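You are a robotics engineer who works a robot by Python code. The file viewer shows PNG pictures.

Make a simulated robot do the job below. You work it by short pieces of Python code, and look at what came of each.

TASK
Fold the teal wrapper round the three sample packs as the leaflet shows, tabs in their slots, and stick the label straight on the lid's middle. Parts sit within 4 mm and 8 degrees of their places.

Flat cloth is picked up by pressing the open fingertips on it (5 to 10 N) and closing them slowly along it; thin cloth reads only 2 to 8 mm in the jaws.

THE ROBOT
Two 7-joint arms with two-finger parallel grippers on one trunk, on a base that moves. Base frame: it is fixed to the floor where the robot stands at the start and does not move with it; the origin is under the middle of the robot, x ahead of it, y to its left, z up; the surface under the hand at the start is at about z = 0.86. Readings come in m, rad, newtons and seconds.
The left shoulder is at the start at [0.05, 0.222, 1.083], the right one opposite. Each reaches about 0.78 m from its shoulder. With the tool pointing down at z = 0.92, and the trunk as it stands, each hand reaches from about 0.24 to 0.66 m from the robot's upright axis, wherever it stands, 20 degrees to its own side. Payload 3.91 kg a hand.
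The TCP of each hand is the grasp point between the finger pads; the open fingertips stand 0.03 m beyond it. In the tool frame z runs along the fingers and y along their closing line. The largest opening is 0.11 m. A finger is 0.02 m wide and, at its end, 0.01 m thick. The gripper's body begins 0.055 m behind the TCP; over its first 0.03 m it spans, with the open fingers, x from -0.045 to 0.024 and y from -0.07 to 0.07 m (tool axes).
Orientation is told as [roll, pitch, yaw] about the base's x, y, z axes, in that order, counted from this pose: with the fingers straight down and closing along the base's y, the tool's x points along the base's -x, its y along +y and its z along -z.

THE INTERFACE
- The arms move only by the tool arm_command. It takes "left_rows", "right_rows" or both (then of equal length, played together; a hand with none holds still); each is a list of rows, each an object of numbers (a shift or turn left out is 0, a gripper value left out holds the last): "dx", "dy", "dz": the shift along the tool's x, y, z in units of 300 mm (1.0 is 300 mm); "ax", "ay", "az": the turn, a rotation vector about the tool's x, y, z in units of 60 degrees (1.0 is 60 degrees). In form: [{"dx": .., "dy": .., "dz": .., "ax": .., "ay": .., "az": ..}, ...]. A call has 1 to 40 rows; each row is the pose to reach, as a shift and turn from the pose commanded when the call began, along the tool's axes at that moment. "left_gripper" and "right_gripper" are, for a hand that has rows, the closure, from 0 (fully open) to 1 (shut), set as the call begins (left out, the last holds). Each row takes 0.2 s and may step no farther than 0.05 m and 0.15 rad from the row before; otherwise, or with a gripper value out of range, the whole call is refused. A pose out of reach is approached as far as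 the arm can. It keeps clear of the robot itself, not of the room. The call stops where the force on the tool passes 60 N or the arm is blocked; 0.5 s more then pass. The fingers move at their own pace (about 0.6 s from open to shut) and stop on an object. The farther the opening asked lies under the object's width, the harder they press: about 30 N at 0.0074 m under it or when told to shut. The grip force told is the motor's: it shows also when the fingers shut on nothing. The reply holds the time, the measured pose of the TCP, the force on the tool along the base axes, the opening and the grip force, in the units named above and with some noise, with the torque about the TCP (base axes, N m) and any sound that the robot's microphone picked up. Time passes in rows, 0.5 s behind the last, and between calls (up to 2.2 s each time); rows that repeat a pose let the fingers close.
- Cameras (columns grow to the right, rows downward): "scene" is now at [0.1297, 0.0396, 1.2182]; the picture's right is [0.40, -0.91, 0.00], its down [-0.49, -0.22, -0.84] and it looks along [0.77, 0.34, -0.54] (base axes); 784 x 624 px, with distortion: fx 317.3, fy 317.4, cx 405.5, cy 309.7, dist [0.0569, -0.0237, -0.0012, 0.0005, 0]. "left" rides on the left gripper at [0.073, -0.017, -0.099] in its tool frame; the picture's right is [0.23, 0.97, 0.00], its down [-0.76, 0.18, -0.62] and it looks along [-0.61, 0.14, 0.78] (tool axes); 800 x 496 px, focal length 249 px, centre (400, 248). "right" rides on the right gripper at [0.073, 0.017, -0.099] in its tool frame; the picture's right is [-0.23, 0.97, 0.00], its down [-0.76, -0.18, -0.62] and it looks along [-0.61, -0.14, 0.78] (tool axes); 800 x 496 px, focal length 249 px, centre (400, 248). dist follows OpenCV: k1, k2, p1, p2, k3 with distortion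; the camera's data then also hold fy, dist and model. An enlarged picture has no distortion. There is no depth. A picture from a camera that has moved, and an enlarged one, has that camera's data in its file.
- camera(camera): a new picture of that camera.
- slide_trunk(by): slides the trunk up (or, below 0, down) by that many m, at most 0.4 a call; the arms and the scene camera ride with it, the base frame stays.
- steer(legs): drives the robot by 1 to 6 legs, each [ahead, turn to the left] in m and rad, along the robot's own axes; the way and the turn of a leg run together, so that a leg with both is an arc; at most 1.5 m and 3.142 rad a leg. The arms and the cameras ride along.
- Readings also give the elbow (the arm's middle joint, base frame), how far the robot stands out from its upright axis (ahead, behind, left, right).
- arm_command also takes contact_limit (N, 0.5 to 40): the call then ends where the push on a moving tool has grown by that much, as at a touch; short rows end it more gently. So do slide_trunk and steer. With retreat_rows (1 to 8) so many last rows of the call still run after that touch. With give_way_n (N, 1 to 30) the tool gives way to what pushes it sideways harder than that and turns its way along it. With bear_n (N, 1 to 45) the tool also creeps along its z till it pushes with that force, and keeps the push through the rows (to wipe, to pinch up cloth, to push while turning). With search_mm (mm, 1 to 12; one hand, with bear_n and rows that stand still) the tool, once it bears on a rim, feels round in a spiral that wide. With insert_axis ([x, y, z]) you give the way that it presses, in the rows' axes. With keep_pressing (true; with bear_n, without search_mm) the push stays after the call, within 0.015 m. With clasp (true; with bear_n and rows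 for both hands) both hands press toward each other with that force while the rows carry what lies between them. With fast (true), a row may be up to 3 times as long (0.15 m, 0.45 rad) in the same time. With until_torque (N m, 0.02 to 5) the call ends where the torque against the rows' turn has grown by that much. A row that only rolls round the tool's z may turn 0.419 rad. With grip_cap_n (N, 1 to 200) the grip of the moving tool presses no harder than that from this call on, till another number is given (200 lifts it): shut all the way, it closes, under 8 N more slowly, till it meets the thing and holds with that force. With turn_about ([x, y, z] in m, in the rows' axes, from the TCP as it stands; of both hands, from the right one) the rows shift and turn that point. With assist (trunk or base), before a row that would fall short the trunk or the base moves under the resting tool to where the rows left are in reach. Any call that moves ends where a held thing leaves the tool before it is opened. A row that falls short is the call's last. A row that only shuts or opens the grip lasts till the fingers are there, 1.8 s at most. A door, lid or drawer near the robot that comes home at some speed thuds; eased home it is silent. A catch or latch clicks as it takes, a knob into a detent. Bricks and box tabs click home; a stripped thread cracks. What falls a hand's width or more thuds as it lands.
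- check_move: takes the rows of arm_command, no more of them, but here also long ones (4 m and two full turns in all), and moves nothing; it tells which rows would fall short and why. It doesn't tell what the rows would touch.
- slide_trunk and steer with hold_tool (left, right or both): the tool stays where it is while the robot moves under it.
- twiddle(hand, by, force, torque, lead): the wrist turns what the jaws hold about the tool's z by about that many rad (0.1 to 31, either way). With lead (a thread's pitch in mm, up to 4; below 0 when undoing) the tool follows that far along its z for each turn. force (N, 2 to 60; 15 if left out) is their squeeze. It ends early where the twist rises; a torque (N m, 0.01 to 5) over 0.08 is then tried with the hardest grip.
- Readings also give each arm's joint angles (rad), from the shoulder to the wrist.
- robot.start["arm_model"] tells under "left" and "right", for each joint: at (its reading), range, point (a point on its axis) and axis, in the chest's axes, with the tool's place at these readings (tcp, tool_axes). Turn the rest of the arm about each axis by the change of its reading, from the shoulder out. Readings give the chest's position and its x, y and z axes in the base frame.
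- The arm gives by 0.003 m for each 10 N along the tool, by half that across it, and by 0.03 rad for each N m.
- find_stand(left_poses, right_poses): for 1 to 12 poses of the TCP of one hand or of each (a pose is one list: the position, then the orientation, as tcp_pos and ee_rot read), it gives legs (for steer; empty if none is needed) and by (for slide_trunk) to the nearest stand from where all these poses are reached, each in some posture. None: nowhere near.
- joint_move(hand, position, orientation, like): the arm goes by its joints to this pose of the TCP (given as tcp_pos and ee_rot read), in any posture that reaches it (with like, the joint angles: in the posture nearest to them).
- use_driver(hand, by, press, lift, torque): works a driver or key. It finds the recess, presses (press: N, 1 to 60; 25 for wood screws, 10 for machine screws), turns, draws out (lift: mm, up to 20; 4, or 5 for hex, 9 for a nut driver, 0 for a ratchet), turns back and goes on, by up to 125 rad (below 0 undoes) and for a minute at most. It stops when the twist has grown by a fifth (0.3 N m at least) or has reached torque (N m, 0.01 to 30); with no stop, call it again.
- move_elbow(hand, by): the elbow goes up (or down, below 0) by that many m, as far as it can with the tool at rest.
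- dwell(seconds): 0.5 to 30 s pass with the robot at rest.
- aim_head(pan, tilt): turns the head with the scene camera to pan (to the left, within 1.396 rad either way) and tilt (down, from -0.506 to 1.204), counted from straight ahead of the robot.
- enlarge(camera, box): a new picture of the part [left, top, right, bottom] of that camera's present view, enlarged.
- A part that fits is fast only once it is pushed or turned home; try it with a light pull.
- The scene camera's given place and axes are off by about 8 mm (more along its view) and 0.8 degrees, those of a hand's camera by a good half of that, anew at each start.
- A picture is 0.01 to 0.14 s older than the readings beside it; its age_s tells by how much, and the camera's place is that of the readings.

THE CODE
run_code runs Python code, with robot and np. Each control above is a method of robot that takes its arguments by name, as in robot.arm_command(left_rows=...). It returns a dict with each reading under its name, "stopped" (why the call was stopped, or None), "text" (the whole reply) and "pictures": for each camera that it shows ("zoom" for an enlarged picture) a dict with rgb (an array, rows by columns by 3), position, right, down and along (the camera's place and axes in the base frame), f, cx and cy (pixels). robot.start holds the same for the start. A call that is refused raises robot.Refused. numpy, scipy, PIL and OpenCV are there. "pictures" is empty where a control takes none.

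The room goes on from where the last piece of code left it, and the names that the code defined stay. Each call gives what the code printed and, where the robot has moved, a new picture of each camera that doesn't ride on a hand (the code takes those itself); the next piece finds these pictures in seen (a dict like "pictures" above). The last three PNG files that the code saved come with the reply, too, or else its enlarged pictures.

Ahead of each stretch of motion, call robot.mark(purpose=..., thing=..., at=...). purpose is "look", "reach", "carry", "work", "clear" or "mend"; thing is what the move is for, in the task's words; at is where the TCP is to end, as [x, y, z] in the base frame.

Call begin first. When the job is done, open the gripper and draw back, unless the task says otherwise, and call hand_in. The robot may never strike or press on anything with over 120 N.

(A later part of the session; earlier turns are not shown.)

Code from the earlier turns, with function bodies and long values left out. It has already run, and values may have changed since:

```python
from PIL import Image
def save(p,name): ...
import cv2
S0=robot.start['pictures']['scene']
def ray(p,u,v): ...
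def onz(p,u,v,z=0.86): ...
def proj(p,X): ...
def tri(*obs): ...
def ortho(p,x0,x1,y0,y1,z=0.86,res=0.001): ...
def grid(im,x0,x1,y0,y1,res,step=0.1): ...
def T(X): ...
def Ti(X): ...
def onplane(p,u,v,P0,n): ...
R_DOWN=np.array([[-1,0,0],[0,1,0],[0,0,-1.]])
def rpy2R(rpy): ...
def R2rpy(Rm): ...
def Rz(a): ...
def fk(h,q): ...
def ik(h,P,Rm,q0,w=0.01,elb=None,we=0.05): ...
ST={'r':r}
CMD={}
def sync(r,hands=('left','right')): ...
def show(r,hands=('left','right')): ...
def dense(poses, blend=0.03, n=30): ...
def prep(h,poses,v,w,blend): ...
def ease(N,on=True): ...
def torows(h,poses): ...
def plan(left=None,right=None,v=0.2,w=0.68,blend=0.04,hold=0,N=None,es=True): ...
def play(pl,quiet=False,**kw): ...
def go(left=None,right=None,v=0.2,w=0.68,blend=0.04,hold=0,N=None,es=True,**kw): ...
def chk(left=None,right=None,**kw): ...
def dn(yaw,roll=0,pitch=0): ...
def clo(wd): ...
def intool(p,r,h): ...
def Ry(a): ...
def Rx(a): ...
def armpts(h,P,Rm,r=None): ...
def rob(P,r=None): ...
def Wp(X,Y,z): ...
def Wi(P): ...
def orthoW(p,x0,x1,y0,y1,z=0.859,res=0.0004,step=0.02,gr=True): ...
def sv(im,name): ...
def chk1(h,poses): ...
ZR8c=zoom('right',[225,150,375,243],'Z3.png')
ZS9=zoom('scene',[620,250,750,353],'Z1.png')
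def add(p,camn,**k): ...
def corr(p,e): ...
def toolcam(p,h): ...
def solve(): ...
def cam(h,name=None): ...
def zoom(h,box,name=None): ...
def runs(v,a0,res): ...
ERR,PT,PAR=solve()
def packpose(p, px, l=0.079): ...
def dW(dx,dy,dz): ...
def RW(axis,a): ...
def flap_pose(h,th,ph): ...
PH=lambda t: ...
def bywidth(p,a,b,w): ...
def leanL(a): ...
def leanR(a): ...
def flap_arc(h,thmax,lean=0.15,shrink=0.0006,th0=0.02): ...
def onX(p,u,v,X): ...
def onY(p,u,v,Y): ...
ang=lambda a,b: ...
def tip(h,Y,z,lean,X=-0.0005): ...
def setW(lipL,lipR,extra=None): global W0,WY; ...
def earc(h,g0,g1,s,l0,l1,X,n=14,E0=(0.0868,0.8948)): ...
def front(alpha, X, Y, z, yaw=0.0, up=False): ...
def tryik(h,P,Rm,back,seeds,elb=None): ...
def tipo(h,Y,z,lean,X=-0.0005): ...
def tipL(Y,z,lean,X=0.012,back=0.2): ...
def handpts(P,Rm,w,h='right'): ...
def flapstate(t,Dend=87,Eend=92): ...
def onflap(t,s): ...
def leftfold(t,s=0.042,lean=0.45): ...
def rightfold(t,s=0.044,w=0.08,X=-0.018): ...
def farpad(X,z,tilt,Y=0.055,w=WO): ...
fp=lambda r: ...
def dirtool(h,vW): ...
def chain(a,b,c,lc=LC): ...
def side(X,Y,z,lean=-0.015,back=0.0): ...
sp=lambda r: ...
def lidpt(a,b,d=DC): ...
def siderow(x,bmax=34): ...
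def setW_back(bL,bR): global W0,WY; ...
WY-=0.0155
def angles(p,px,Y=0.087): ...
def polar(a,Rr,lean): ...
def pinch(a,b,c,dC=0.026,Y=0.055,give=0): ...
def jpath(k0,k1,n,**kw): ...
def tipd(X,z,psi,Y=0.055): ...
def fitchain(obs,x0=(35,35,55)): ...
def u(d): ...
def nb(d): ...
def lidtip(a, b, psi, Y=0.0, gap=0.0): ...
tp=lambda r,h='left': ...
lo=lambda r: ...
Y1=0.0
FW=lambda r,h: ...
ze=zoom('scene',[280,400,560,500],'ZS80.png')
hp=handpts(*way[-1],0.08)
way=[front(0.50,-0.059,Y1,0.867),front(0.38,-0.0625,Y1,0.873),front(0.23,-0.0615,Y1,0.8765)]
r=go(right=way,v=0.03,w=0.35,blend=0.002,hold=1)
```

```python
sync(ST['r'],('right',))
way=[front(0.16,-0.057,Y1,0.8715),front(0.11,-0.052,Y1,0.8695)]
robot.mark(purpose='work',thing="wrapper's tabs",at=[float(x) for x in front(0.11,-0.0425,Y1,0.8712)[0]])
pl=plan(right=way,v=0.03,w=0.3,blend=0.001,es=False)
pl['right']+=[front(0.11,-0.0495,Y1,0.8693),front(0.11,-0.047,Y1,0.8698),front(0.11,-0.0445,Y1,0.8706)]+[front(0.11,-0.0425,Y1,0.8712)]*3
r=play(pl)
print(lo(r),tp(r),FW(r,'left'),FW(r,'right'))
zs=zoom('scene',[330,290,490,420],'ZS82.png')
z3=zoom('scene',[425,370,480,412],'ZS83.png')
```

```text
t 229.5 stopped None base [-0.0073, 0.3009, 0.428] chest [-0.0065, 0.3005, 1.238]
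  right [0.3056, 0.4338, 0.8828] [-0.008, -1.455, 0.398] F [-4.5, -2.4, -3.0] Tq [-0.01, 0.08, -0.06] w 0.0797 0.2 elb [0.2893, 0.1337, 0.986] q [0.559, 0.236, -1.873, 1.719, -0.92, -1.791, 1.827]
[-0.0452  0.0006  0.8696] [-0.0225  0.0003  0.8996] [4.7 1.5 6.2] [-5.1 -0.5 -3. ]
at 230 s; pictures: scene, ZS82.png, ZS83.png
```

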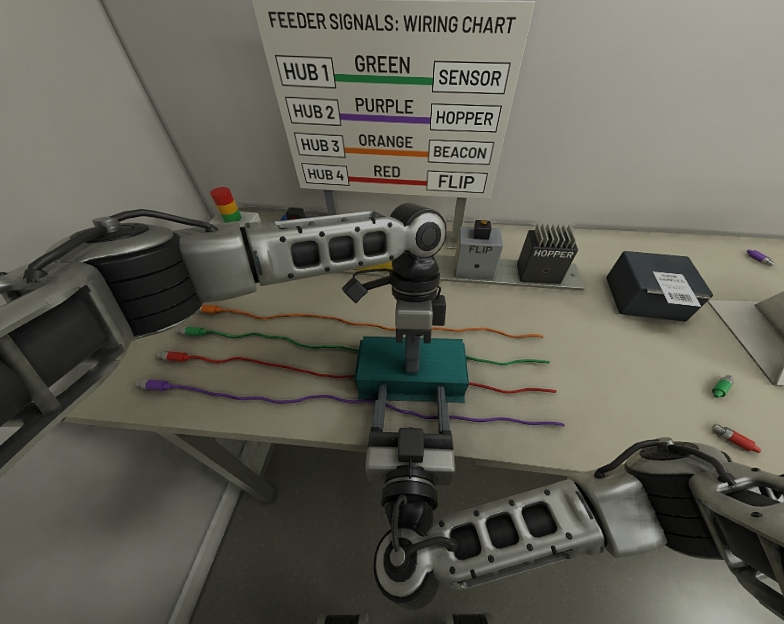

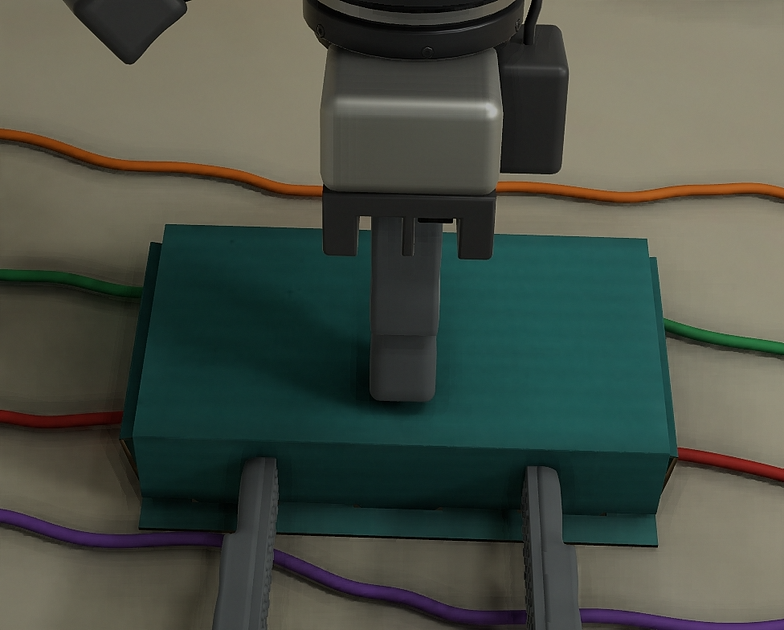

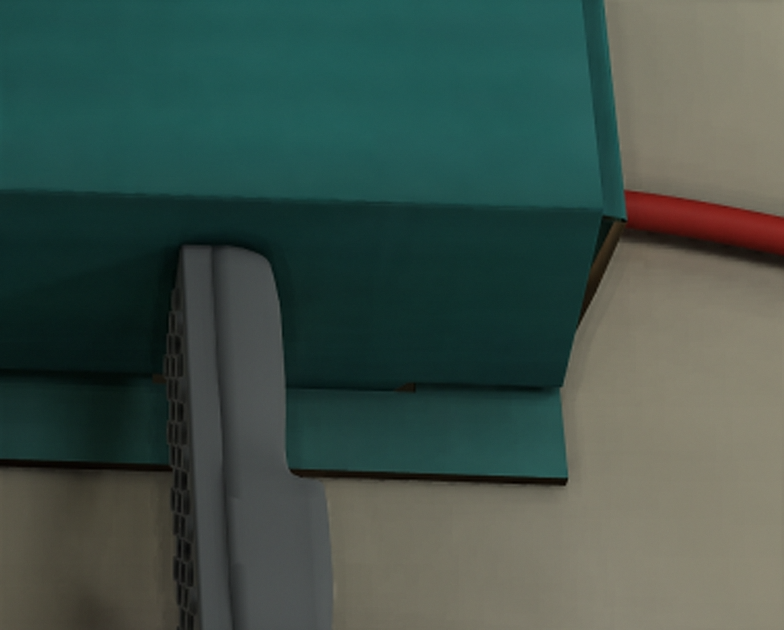

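```python
print(r['text'][-600:])
a=zoom('scene',[360,382,400,404],'ZS84.png')
b=zoom('scene',[392,384,432,406],'ZS85.png')
c=zoom('scene',[430,385,470,407],'ZS86.png')
print('lip',Wi(onz(z3,566,478,0.8619)),'slot front',Wi(onz(z3,412,392,0.8619)))
```

```text
0]
right_mean force: [-5.1, -2.38, -2.85]
right_wrist_torque: [-0.01, 0.08, -0.06]
right_gripper_width: 0.0797
right_gripper_force: 0.2
right_joint angles: [0.559, 0.236, -1.873, 1.719, -0.92, -1.791, 1.827]
right_elbow: [0.2893, 0.1337, 0.986]
right joints allow a turn about the tool's z of: [1.222, -5.061]
trunk travel left (down, up): [-0.48, 0.002]
robot x, y, heading: [-0.0073, 0.3009, 0.428]
stands out: [0.526, 0.293, 0.297, 0.332]
chest position: [-0.0065, 0.3005, 1.238]
chest axes: [[0.9099, 0.4147, 0.0004], [-0.4147, 0.9099, 0.0], [-0.0003, -0.0002, 1.0]]
head pan, tilt: [0.002, 0.85]
lip [-0.0565 -0.0862  0.8619] slot front [-0.0464 -0.0695  0.8619]
at 230 s; pictures: ZS84.png, ZS85.png, ZS86.png
```

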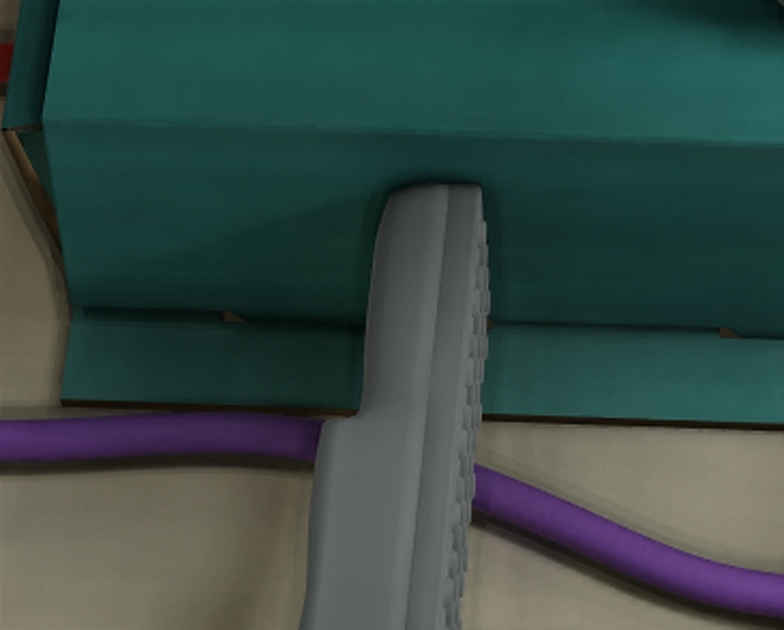

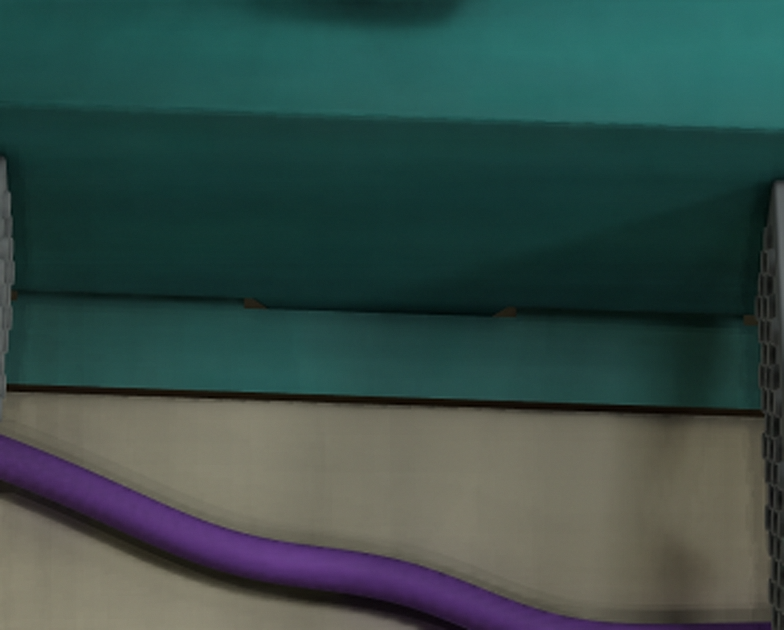

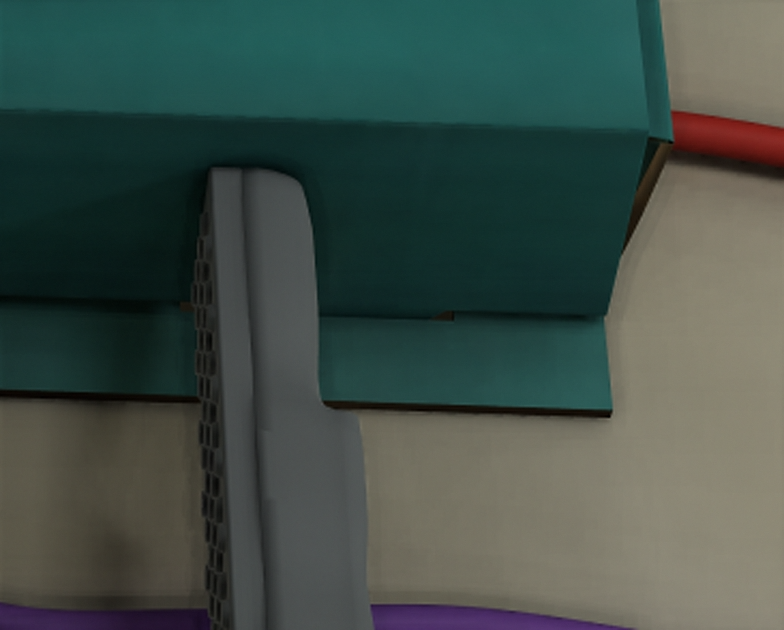

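```python
PL,RL=CMD['left']; PR,RR_=CMD['right']
robot.mark(purpose='work',thing="wrapper's lid and tabs",at=[float(x) for x in PL+dW(0,0,-0.005)])
r=go(left=[(PL+dW(0.0,0,-0.005),RL)],right=[(PR+dW(0,0,-0.003),RR_)],v=0.01,hold=3)
print(lo(r),tp(r),FW(r,'left'),FW(r,'right'))
zs=zoom('scene',[330,290,490,420],'ZS87.png')
c=zoom('scene',[430,385,470,407],'ZS88.png')
```

```text
t 231.2 stopped None base [-0.0073, 0.3009, 0.428] chest [-0.0071, 0.2997, 1.237]
  left [0.3637, 0.4578, 0.9275] [-0.371, -0.003, -1.179] F [2.8, 3.3, 14.3] Tq [0.1, -0.05, -0.04] w 0.0 20.8 elb [0.1991, 0.6528, 1.1464] q [1.258, 0.117, -1.564, 1.23, 1.62, -1.614, -0.49]
  right [0.3054, 0.4328, 0.8824] [-0.01, -1.462, 0.399] F [-5.2, -2.7, 3.0] Tq [0.02, -0.11, -0.02] w 0.0797 0.1 elb [0.2828, 0.1313, 0.9813] q [0.52, 0.246, -1.831, 1.712, -0.965, -1.758, 1.808]
  >> heard: click, click, click
[-0.0457 -0.0003  0.8694] [-0.0219  0.0006  0.8995] [ 3.8  2.  14.3] [-5.8 -0.5  3. ]
at 231 s; pictures: scene, ZS87.png, ZS88.png
```

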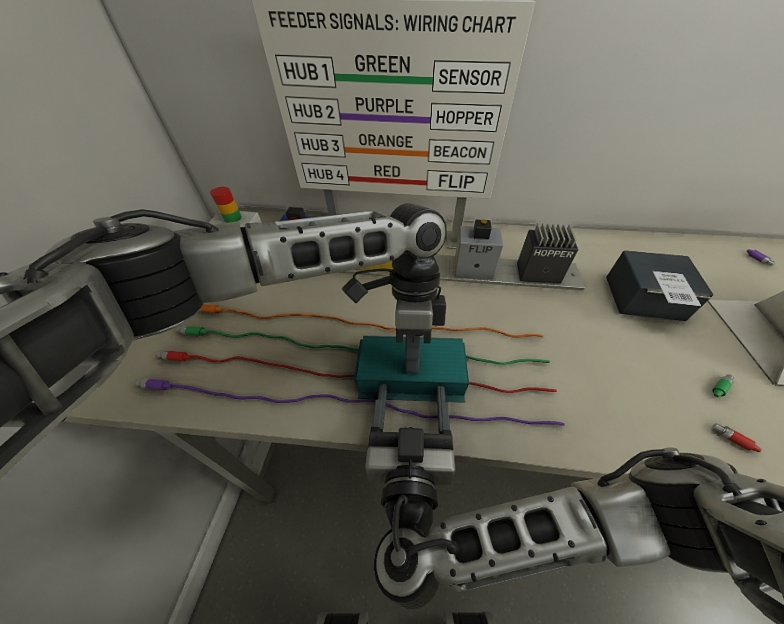

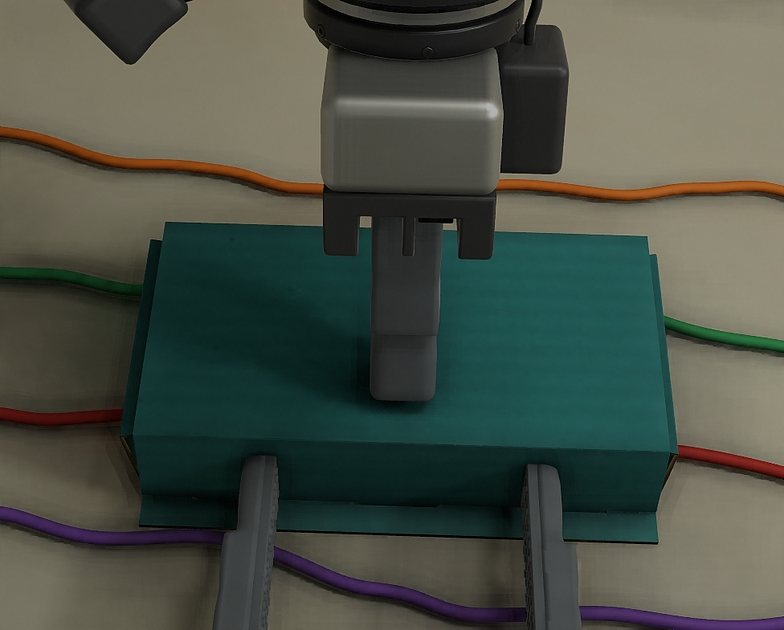

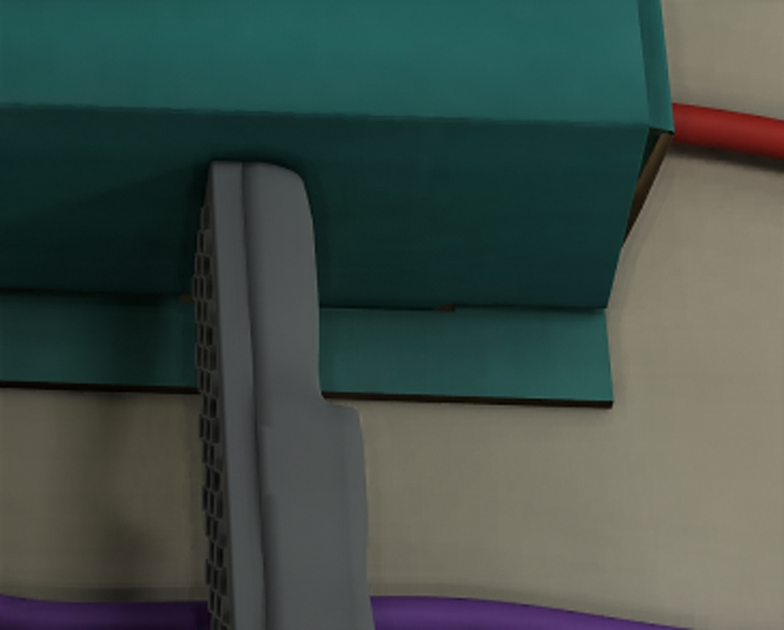

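```python
za=zoom('scene',[345,330,385,405],'ZS89.png')
zb=zoom('scene',[440,335,480,408],'ZS90.png')
zl=zoom('left',[380,0,620,150],'ZL89.png')
```

```text
at 231 s; pictures: ZS89.png, ZS90.png, ZL89.png
```

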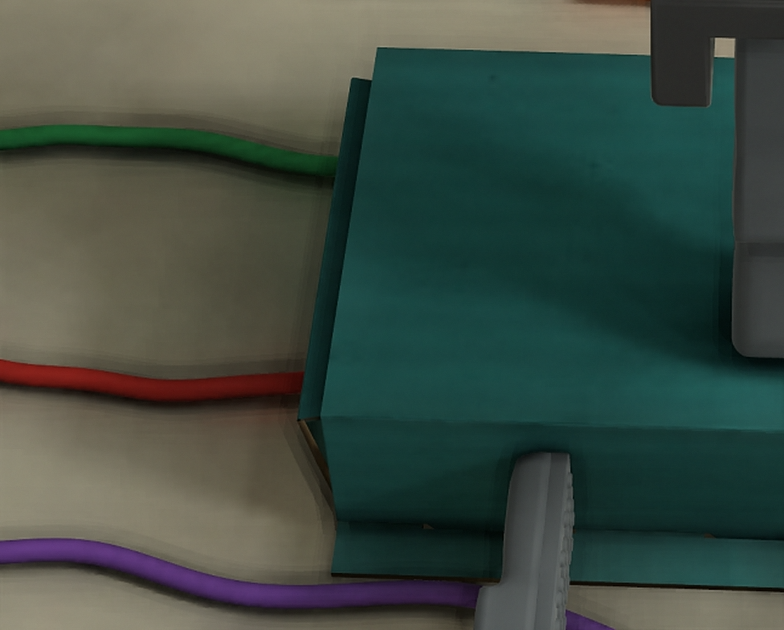

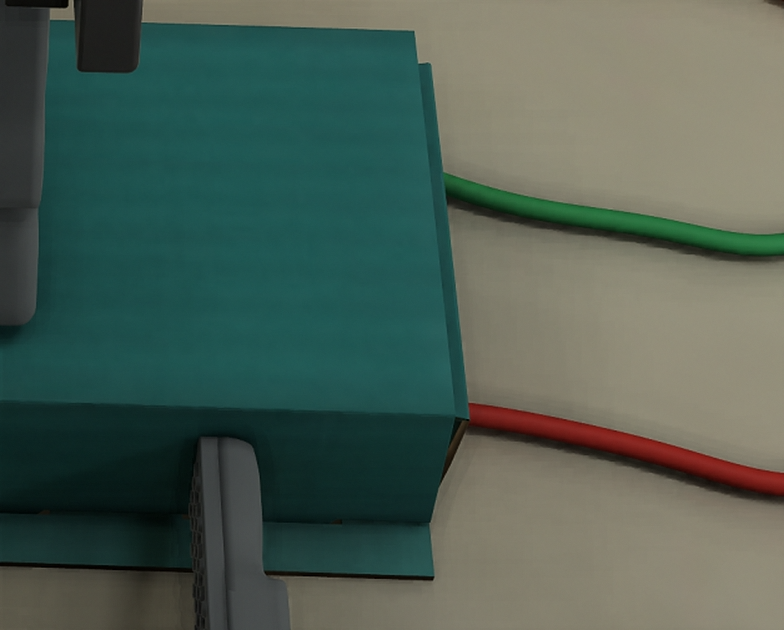

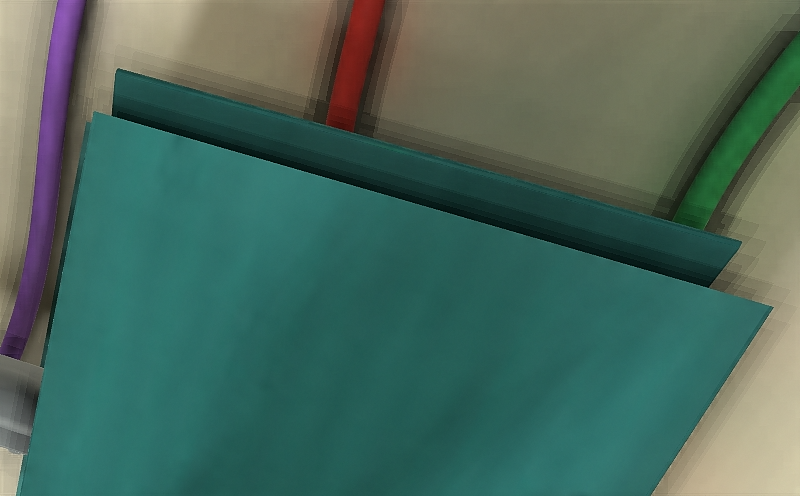

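```python
for nm,a,b in [('B',(774,308),(377,47)),('C',(93,112),(321,416)),('wallF',(117,68),(297,420)),('wallB',(742,241),(352,78))]:
    X,e=tri((zl,*a),(za,*b)); print(nm,Wi(X),e)
print('lipL',Wi(onz(za,332,572,0.8619)),'lipR',Wi(onz(zb,434,576,0.8619)))
print('R: B',Wi(onz(zb,414,31,0.896)),'C',Wi(onz(zb,455,415,0.8965)),'wallF',Wi(onz(zb,470,419,0.8938)),'wallB',Wi(onz(zb,431,63,0.8938)))
print('L: B',Wi(onz(za,377,47,0.896)),'C',Wi(onz(za,321,416,0.8965)),'wallF',Wi(onz(za,297,420,0.8938)),'wallB',Wi(onz(za,352,78,0.8938)))
zd=zoom('scene',[630,255,720,325],'ZS91.png')
zd2=zoom('scene',[590,230,784,400],'ZS92.png')
```

```text
B [0.0434 0.0866 0.8994] [0.0003, 0.0003]
C [-0.0416  0.0871  0.8987] [0.0, 0.0]
wallF [-0.0407  0.0921  0.8954] [0.0, 0.0]
wallB [0.0371 0.0914 0.897 ] [0.0004, 0.0004]
lipL [-0.055   0.0874  0.8619] lipR [-0.0562 -0.0863  0.8619]
R: B [ 0.0446 -0.0871  0.896 ] C [-0.0416 -0.0866  0.8965] wallF [-0.0408 -0.0898  0.8938] wallB [ 0.0383 -0.0903  0.8938]
L: B [0.046  0.0869 0.896 ] C [-0.0404  0.0875  0.8965] wallF [-0.0399  0.0924  0.8938] wallB [0.0395 0.0916 0.8938]
at 231 s; pictures: ZS91.png, ZS92.png
```

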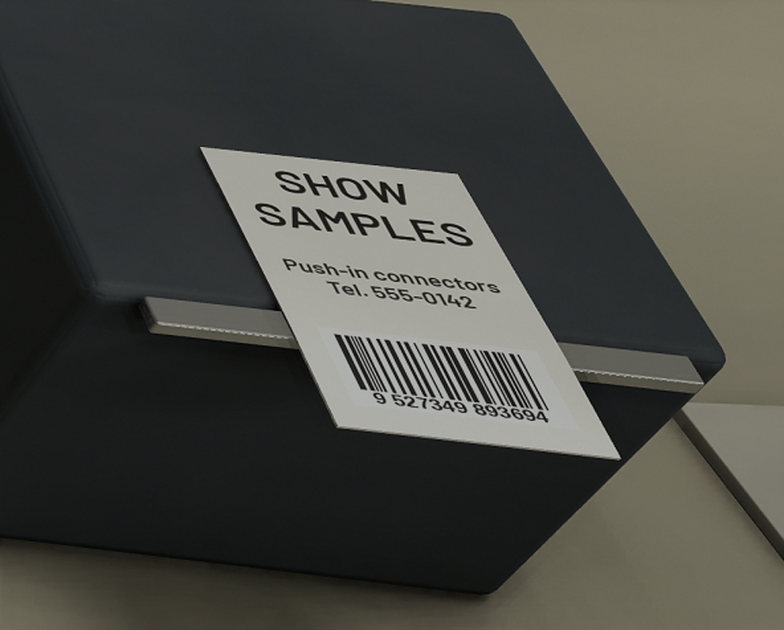

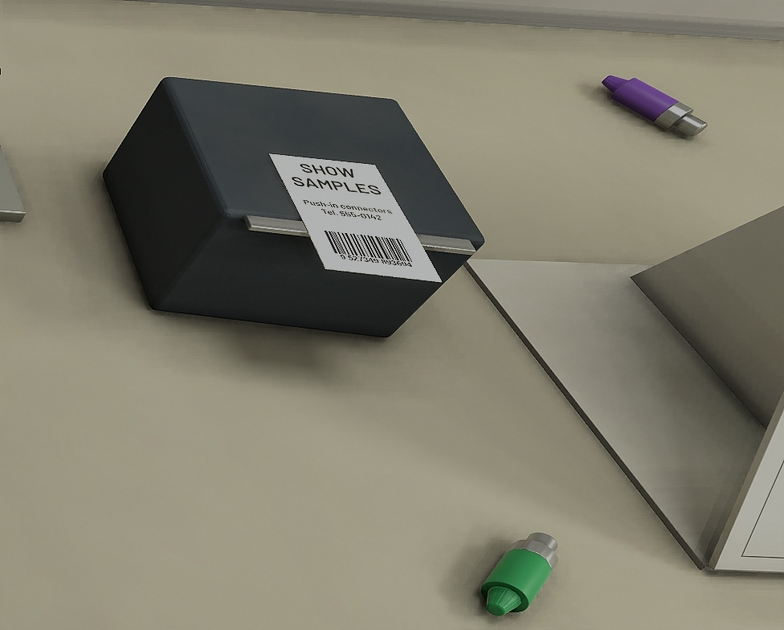

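```python
import os,glob
fs=sorted(glob.glob('*.png'),key=os.path.getmtime); print(os.getcwd(),fs[:45])
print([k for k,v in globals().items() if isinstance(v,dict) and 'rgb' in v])
A9=corr(ZS9,ERR['scene']); A8=corr(ZR8c,ERR['right'])
cs={'BL':((201,147),(304,233),(460,359)),'BR':((458,174),(493,253),(311,367)),'FR':((621,458),(621,471),(218,130)),'FL':((337,427),(413,447),(385,120))}
LC_={}
for k,(a,b,c) in cs.items():
    X,e=tri((zd,*a),(A9,*b),(A8,*c)); LC_[k]=X; print(k,X,Wi(X),e, '| two', tri((A9,*b),(A8,*c)), tri((zd,*a),(A9,*b)))
print([np.linalg.norm(LC_[a]-LC_[b]) for a,b in (('BL','BR'),('FL','FR'),('BL','FL'),('BR','FR'))])
```

```text
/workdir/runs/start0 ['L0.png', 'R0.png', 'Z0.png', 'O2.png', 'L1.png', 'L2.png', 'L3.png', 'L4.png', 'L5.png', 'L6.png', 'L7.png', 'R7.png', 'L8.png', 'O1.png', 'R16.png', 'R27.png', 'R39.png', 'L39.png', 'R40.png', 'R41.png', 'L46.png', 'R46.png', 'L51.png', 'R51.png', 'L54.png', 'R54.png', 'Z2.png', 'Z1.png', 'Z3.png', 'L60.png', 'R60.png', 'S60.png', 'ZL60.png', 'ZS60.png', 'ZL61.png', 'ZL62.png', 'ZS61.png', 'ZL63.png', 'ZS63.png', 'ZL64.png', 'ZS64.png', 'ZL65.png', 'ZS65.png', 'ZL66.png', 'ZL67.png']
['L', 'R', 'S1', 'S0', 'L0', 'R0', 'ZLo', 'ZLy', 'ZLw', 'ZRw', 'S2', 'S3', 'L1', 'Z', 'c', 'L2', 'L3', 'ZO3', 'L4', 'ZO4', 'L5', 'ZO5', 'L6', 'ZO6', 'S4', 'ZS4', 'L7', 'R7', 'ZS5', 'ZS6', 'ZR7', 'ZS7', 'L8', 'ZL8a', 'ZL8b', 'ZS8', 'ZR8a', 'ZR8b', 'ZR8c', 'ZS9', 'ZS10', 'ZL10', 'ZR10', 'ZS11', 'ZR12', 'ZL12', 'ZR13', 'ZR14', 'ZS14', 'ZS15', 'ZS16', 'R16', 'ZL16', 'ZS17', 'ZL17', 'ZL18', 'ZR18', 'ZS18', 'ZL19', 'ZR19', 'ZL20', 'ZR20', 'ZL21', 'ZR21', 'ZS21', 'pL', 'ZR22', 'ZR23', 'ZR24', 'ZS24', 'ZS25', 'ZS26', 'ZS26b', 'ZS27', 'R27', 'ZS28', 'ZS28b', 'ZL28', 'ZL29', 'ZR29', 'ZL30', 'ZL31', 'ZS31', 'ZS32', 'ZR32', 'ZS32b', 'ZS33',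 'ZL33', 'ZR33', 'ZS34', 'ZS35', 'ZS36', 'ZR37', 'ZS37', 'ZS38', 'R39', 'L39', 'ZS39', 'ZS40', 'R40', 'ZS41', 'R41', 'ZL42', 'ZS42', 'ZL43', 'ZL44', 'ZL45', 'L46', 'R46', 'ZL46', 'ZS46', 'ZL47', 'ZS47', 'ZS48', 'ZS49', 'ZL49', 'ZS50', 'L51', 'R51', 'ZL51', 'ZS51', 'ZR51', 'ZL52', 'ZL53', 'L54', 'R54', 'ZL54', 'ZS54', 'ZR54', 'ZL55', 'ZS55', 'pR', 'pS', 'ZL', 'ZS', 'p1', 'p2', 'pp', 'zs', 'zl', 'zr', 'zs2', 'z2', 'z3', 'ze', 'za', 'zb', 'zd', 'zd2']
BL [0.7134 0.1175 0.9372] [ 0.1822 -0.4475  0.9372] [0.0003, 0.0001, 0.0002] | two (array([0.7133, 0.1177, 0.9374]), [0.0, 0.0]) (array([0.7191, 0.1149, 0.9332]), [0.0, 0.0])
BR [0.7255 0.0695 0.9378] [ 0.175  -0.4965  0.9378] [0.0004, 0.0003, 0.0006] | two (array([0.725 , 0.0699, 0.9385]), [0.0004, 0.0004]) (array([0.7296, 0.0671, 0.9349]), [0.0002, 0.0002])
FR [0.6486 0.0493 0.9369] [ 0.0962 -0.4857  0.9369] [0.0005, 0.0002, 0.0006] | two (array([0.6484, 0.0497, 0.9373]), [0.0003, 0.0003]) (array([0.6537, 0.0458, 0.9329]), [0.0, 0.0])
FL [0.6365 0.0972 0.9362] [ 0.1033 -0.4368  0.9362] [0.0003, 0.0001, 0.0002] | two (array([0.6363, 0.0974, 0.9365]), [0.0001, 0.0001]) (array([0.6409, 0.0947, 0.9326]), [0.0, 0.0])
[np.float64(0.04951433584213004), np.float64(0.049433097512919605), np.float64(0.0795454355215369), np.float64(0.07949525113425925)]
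at 231 s; pictures: none, as the robot has not moved
```

```python
names=['S1','S0','R0','S2','S3','Z','S4','ZS4','R7','ZS5','ZS6','ZR7','ZS7','ZS8','ZR8a','ZR8b','ZR8c','ZS9','ZRw','ZR10']
ims=[]
for n in names:
    im=cv2.resize(np.asarray(globals()[n]['rgb']).astype(np.uint8),(300,220)); cv2.putText(im,n,(4,18),0,0.6,(255,0,255),2); ims.append(im)
sv(np.vstack([np.hstack(ims[i:i+5]) for i in range(0,20,5)]),'sheet.png')
```

```text
at 231 s; pictures: sheet.png
```

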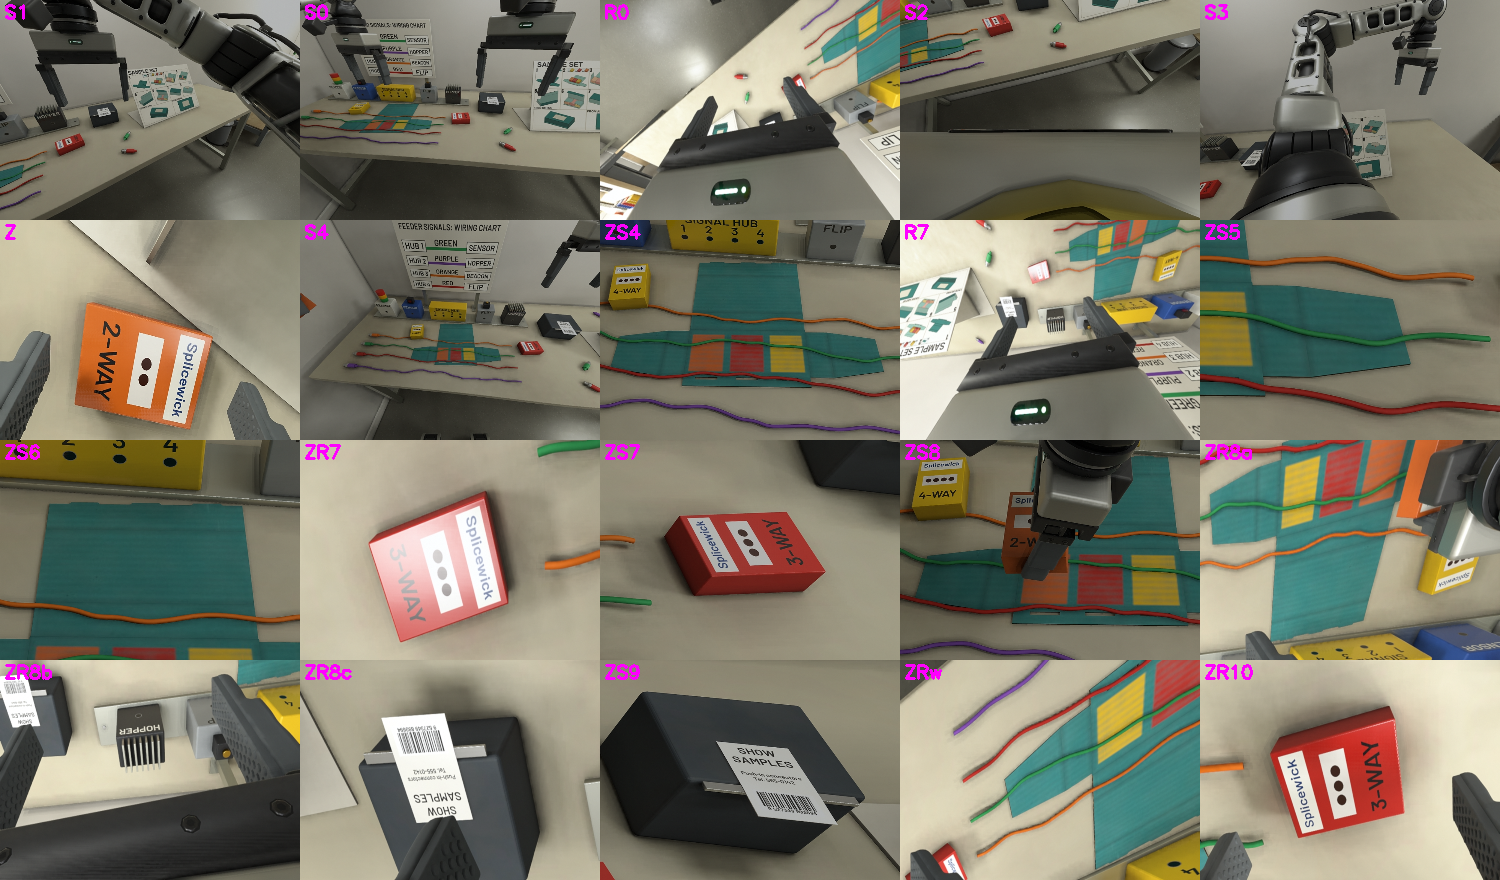

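```python
im=np.asarray(S0['rgb']).astype(np.uint8)[160:390,590:784]
sv(cv2.resize(im,None,fx=4,fy=4,interpolation=cv2.INTER_CUBIC),'leaf.png')
im=np.asarray(Image.open('Z0.png')); sv(im,'leaf2.png')
```

```text
at 231 s; pictures: leaf.png, leaf2.png
```

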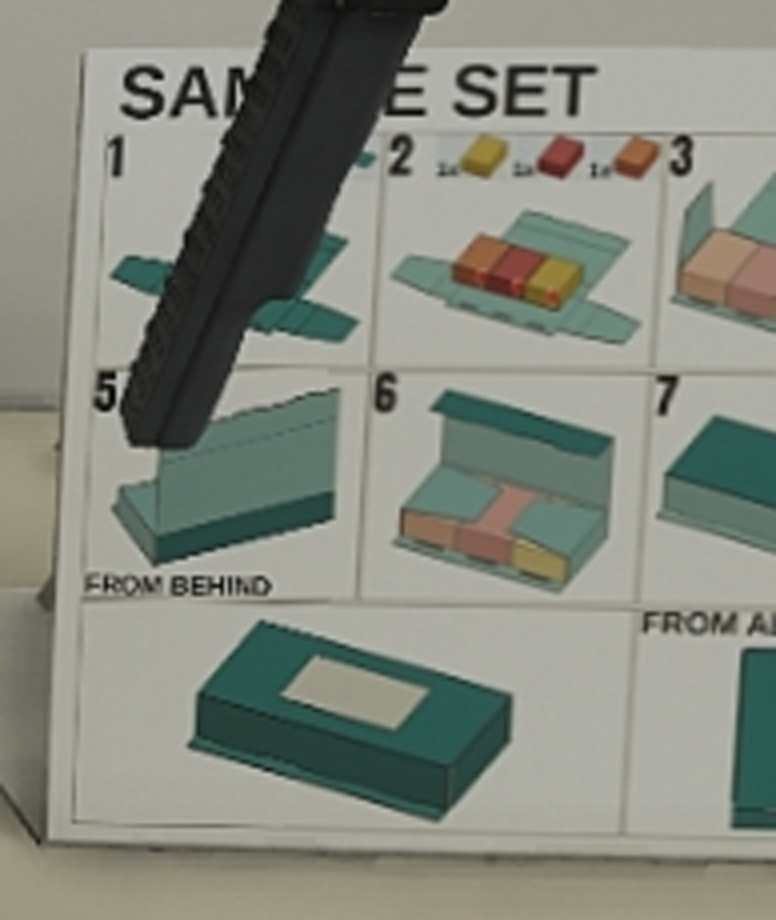

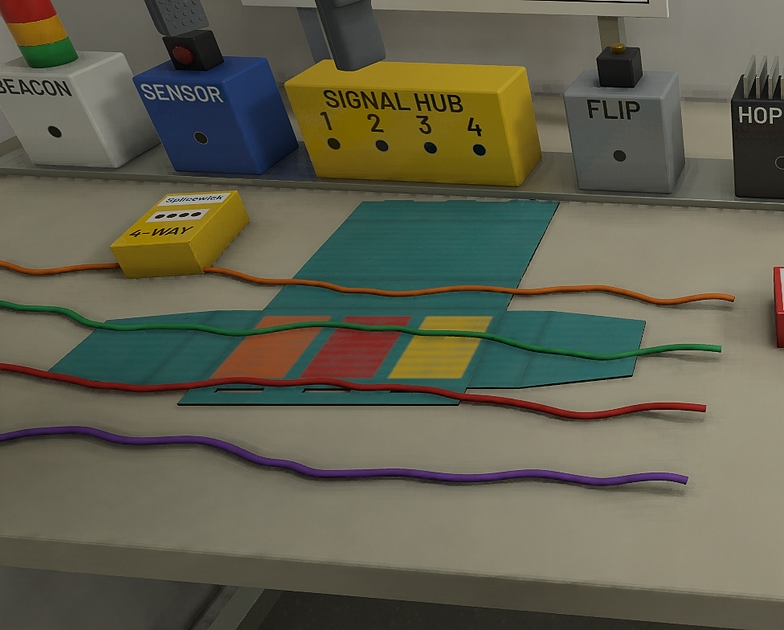

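```python
E0=(LC_['FL']+LC_['FR'])/2; Bk=(LC_['BL']+LC_['BR'])/2; LY=np.arctan2(*(Bk-E0)[[1,0]]); print(E0,LY)
def hz(tipP,yaw,al,rho):
    Rm=Rz(yaw)@Ry(-(np.pi/2-al))@R_DOWN@Rz(rho)
    return (np.asarray(tipP,float)-Rm@np.array([0,0,0.03]),Rm)
ax=np.array([np.cos(LY),np.sin(LY),0])
for rho in (np.pi/2,-np.pi/2):
    way=[front(0.28,-0.062,0,0.888),front(0.4,-0.066,-0.07,0.945),hz(Wp(-0.04,-0.24,0.985),WY-0.05,0.3,rho*0.55),hz(E0-0.07*ax+[0,0,0.012],LY,0.1,rho),hz(E0+0.012*ax,LY,0.03,rho),
         hz(E0-0.05*ax+[0,0,0.04],LY+0.1,0.15,rho),hz(Wp(0.02,-0.2,0.98),WY+1.0,0.3,rho),hz(Wp(0.002,-0.03,0.94),WY+np.pi/2,0.3,rho),hz(Wp(0.002,-0.03,0.918),WY+np.pi/2,0.28,rho)]
    pl=plan(right=way,v=0.25,w=0.7,blend=0.02); print(rho,len(pl['right']))
    print(chk1('right',pl['right'][:40]))
```

```text
[0.6425 0.0732 0.9366] 0.25694351435008417
1.5707963267948966 32
right hand would fall short: row 10 (row 10: joint 4 at its end (1 is at the shoulder); short by 0.027 m and 0.14 rad; another posture of the arm reaches the last pose; with assist the robot looks for a place from which the rows are in reach)
-1.5707963267948966 31
right hand would fall short: row 9, 10 (row 9: joint 4 at its end (1 is at the shoulder); short by 0.019 m and 0.087 rad; another posture of the arm reaches the last pose; with assist the robot looks for a place from which the rows are in reach)
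at 231 s; pictures: scene
```

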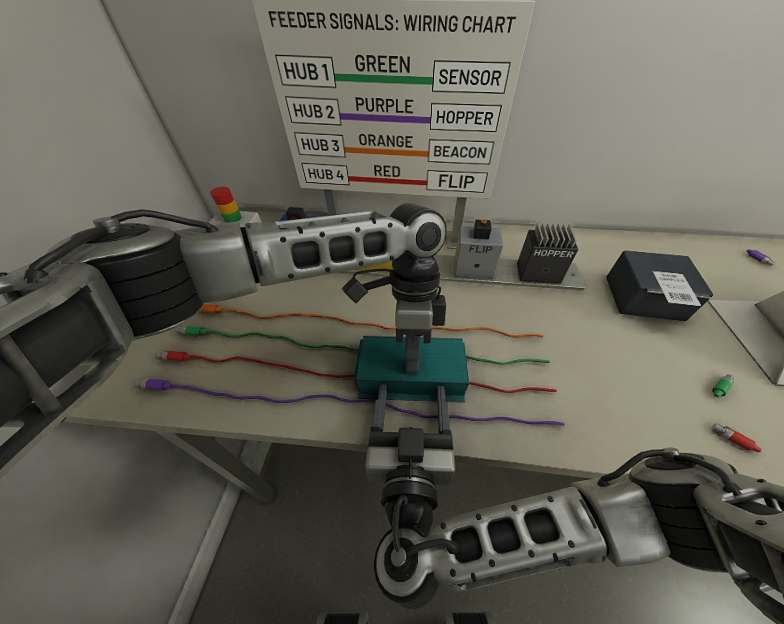

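```python
rho=np.pi/2
PRE=hz(E0-0.055*ax+[0,0,0.004],LY,0.05,rho)
way=[front(0.26,-0.060,0,0.884),front(0.28,-0.060,-0.04,0.935),hz(Wp(-0.015,-0.14,0.972),WY,0.18,rho*0.25),hz(Wp(0.02,-0.28,0.965),WY-0.06,0.10,rho*0.7),PRE]
sv_=CMD['right']
pl=plan(right=way,v=0.22,w=0.7,blend=0.02)
n=len(pl['right']); print(n)
print(chk1('right',pl['right']))
for P,Rm in pl['right']:
    hp=handpts(P,Rm,0.04); print(Wi(P).round(3),'cam zmin',hp['cam'][:,2].min().round(3),'Xmax',hp['cam'][:,0].max().round(3),'body',hp['body'][:,2].min().round(3),hp['body'][:,0].max().round(3))
```

```text
17
every row is in reach
[-0.077  0.     0.888] cam zmin 0.798 Xmax -0.167 body 0.873 -0.124
[-0.086 -0.005  0.906] cam zmin 0.826 Xmax -0.18 body 0.897 -0.127
[-0.086 -0.03   0.939] cam zmin 0.861 Xmax -0.181 body 0.931 -0.127
[-0.078 -0.058  0.957] cam zmin 0.877 Xmax -0.172 body 0.943 -0.119
[-0.065 -0.091  0.965] cam zmin 0.882 Xmax -0.156 body 0.941 -0.106
[-0.051 -0.123  0.973] cam zmin 0.889 Xmax -0.14 body 0.94 -0.093
[-0.041 -0.152  0.977] cam zmin 0.894 Xmax -0.128 body 0.934 -0.083
[-0.035 -0.178  0.975] cam zmin 0.897 Xmax -0.12 body 0.925 -0.077
[-0.029 -0.203  0.973] cam zmin 0.901 Xmax -0.111 body 0.917 -0.072
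[-0.022 -0.228  0.971] cam zmin 0.906 Xmax -0.103 body 0.91 -0.066
[-0.016 -0.253  0.97 ] cam zmin 0.914 Xmax -0.095 body 0.905 -0.061
[-0.01  -0.28   0.968] cam zmin 0.921 Xmax -0.087 body 0.9 -0.056
[-0.004 -0.32   0.962] cam zmin 0.925 Xmax -0.077 body 0.893 -0.05
[ 0.002 -0.361  0.956] cam zmin 0.928 Xmax -0.069 body 0.886 -0.044
[ 0.008 -0.401  0.949] cam zmin 0.933 Xmax -0.06 body 0.88 -0.038
[ 0.013 -0.434  0.945] cam zmin 0.936 Xmax -0.054 body 0.877 -0.034
[ 0.016 -0.45   0.942] cam zmin 0.938 Xmax -0.05 body 0.875 -0.032
at 231 s; pictures: scene
```

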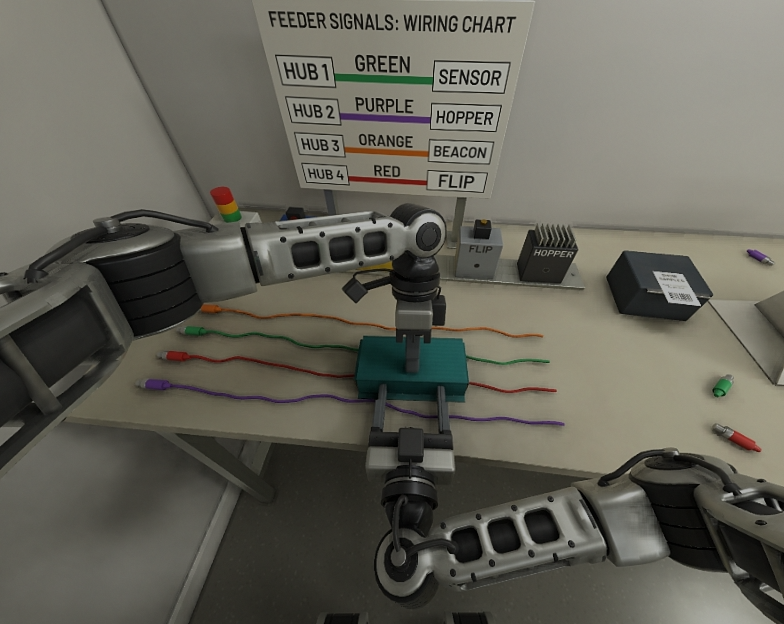

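```python
PRE=hz(E0-0.05*ax+[0,0,0.012],LY,0.09,rho)
first=front(0.14,-0.051,0,0.870)
keep=CMD['right']; CMD['right']=first
way=[front(0.26,-0.061,0,0.886),front(0.28,-0.060,-0.04,0.935),hz(Wp(-0.015,-0.14,0.972),WY,0.18,rho*0.25),hz(Wp(0.02,-0.28,0.968),WY-0.06,0.12,rho*0.7),PRE]
pr=plan(right=way,v=0.2,w=0.65,blend=0.02)['right']; CMD['right']=keep
pr=[first]+pr
PL,RL=CMD['left']
HOV=tipd(0.002,0.945,82,0.05)
l1=(PL+dW(0.003,0,0.006),RL); l2=(PL+dW(0.004,0,0.014),RL)
keep=CMD['left']; CMD['left']=l2
pl_=plan(left=[(l2[0]+dW(0.003,0.003,0.015),RL),HOV],v=0.08,w=0.4,blend=0.01)['left']; CMD['left']=keep
pl_=[(PL,RL)]*2+[l1,l2]+pl_
pl_+= [pl_[-1]]*(len(pr)-len(pl_))
print(len(pr),len(pl_))
robot.mark(purpose='reach',thing="label",at=[float(x) for x in PRE[0]])
r=play({'left':pl_,'right':pr},right_gripper=clo(0.035))
sync(r)
zs=zoom('scene',[330,290,490,420],'ZS93.png')
pR=cam('right','R93.png')
zd=zoom('scene',[610,240,770,370],'ZS94.png')
```

```text
19 19
t 235.9 stopped None base [-0.0073, 0.3009, 0.428] chest [-0.0065, 0.3003, 1.237]
  left [0.3624, 0.5106, 0.9742] [-0.139, -0.002, -1.18] F [0.8, -0.2, -0.3] Tq [-0.02, -0.02, 0.02] w 0.0 20.8 elb [0.1694, 0.7118, 1.1791] q [1.372, 0.337, -1.555, 1.555, 1.513, -1.569, -0.393]
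  right [0.5641, 0.0533, 0.9524] [1.482, 0.002, -1.314] F [0.2, -0.8, 0.4] Tq [0.03, 0.06, 0.0] w 0.0354 0.1 elb [0.1068, -0.07, 1.0082] q [-0.496, 0.552, 0.332, 1.852, -0.766, -0.049, 2.976]
at 236 s; pictures: scene, ZS93.png, R93.png, ZS94.png
```

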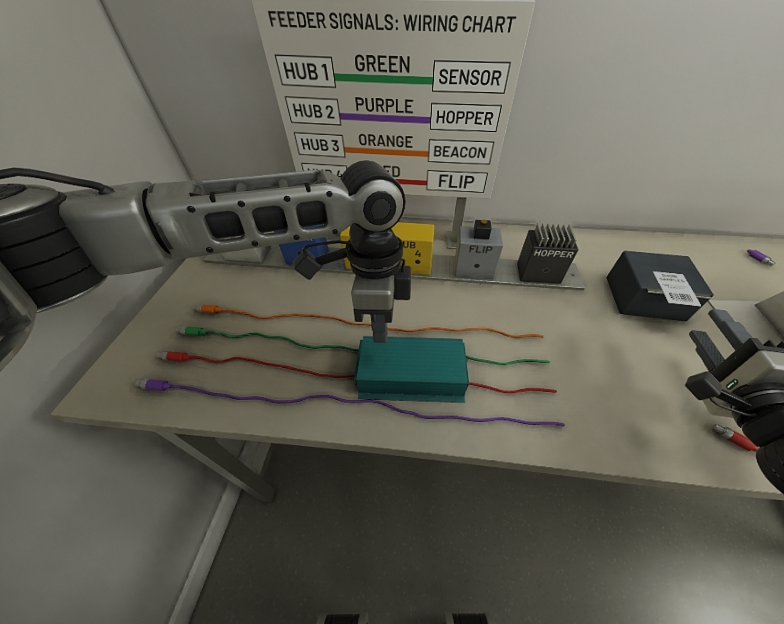

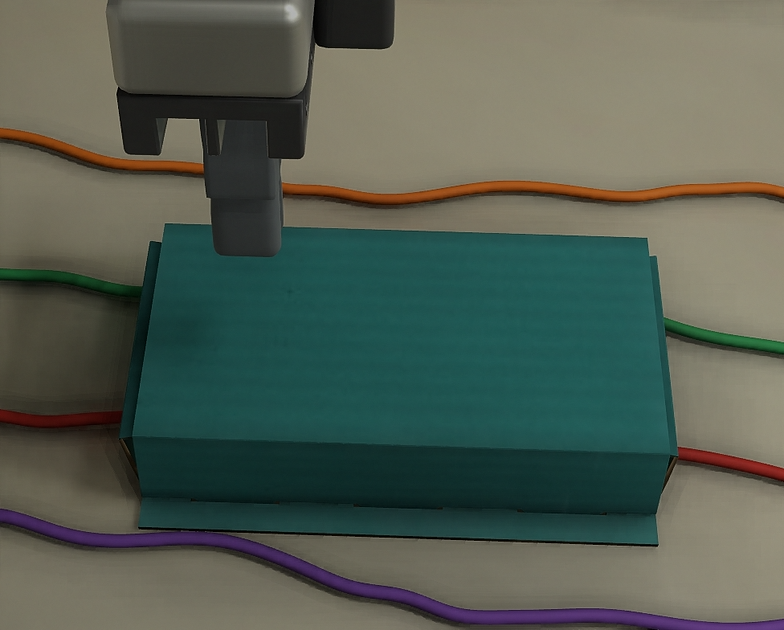

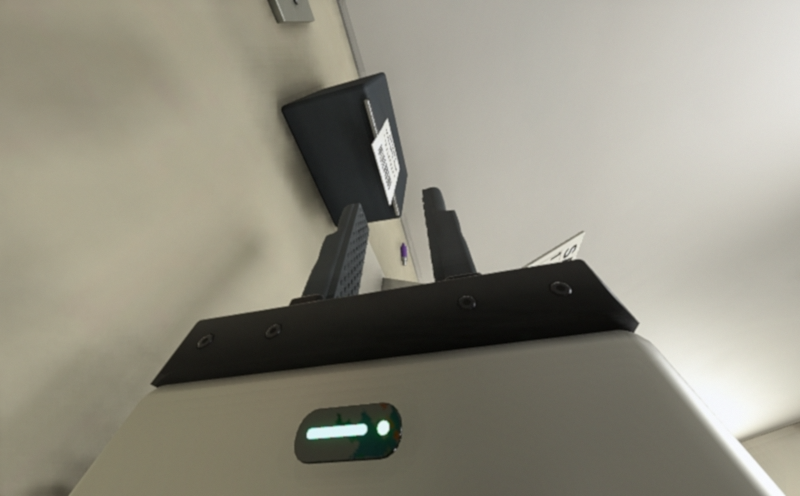

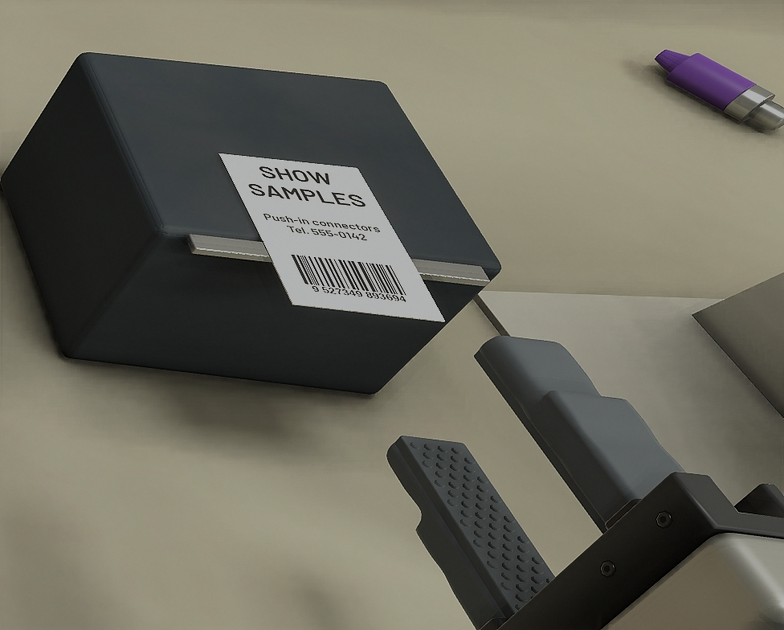

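```python
zr=zoom('right',[330,95,450,225],'ZR95.png')
for k in LC_: print(k,proj(zr,LC_[k]).round(),proj(zd,LC_[k]).round())
print([l for l in r['text'].split('\n') if 'allow' in l])
```

```text
BL [401.  95.] [219. 153.]
BR [447. 284.] [357. 167.]
FR [416. 423.] [444. 320.]
FL [348. 192.] [292. 304.]
["left joints allow a turn about the tool's z of: [2.618, -3.316]", "right joints allow a turn about the tool's z of: [2.618, -6.283]"]
at 236 s; pictures: ZR95.png
```

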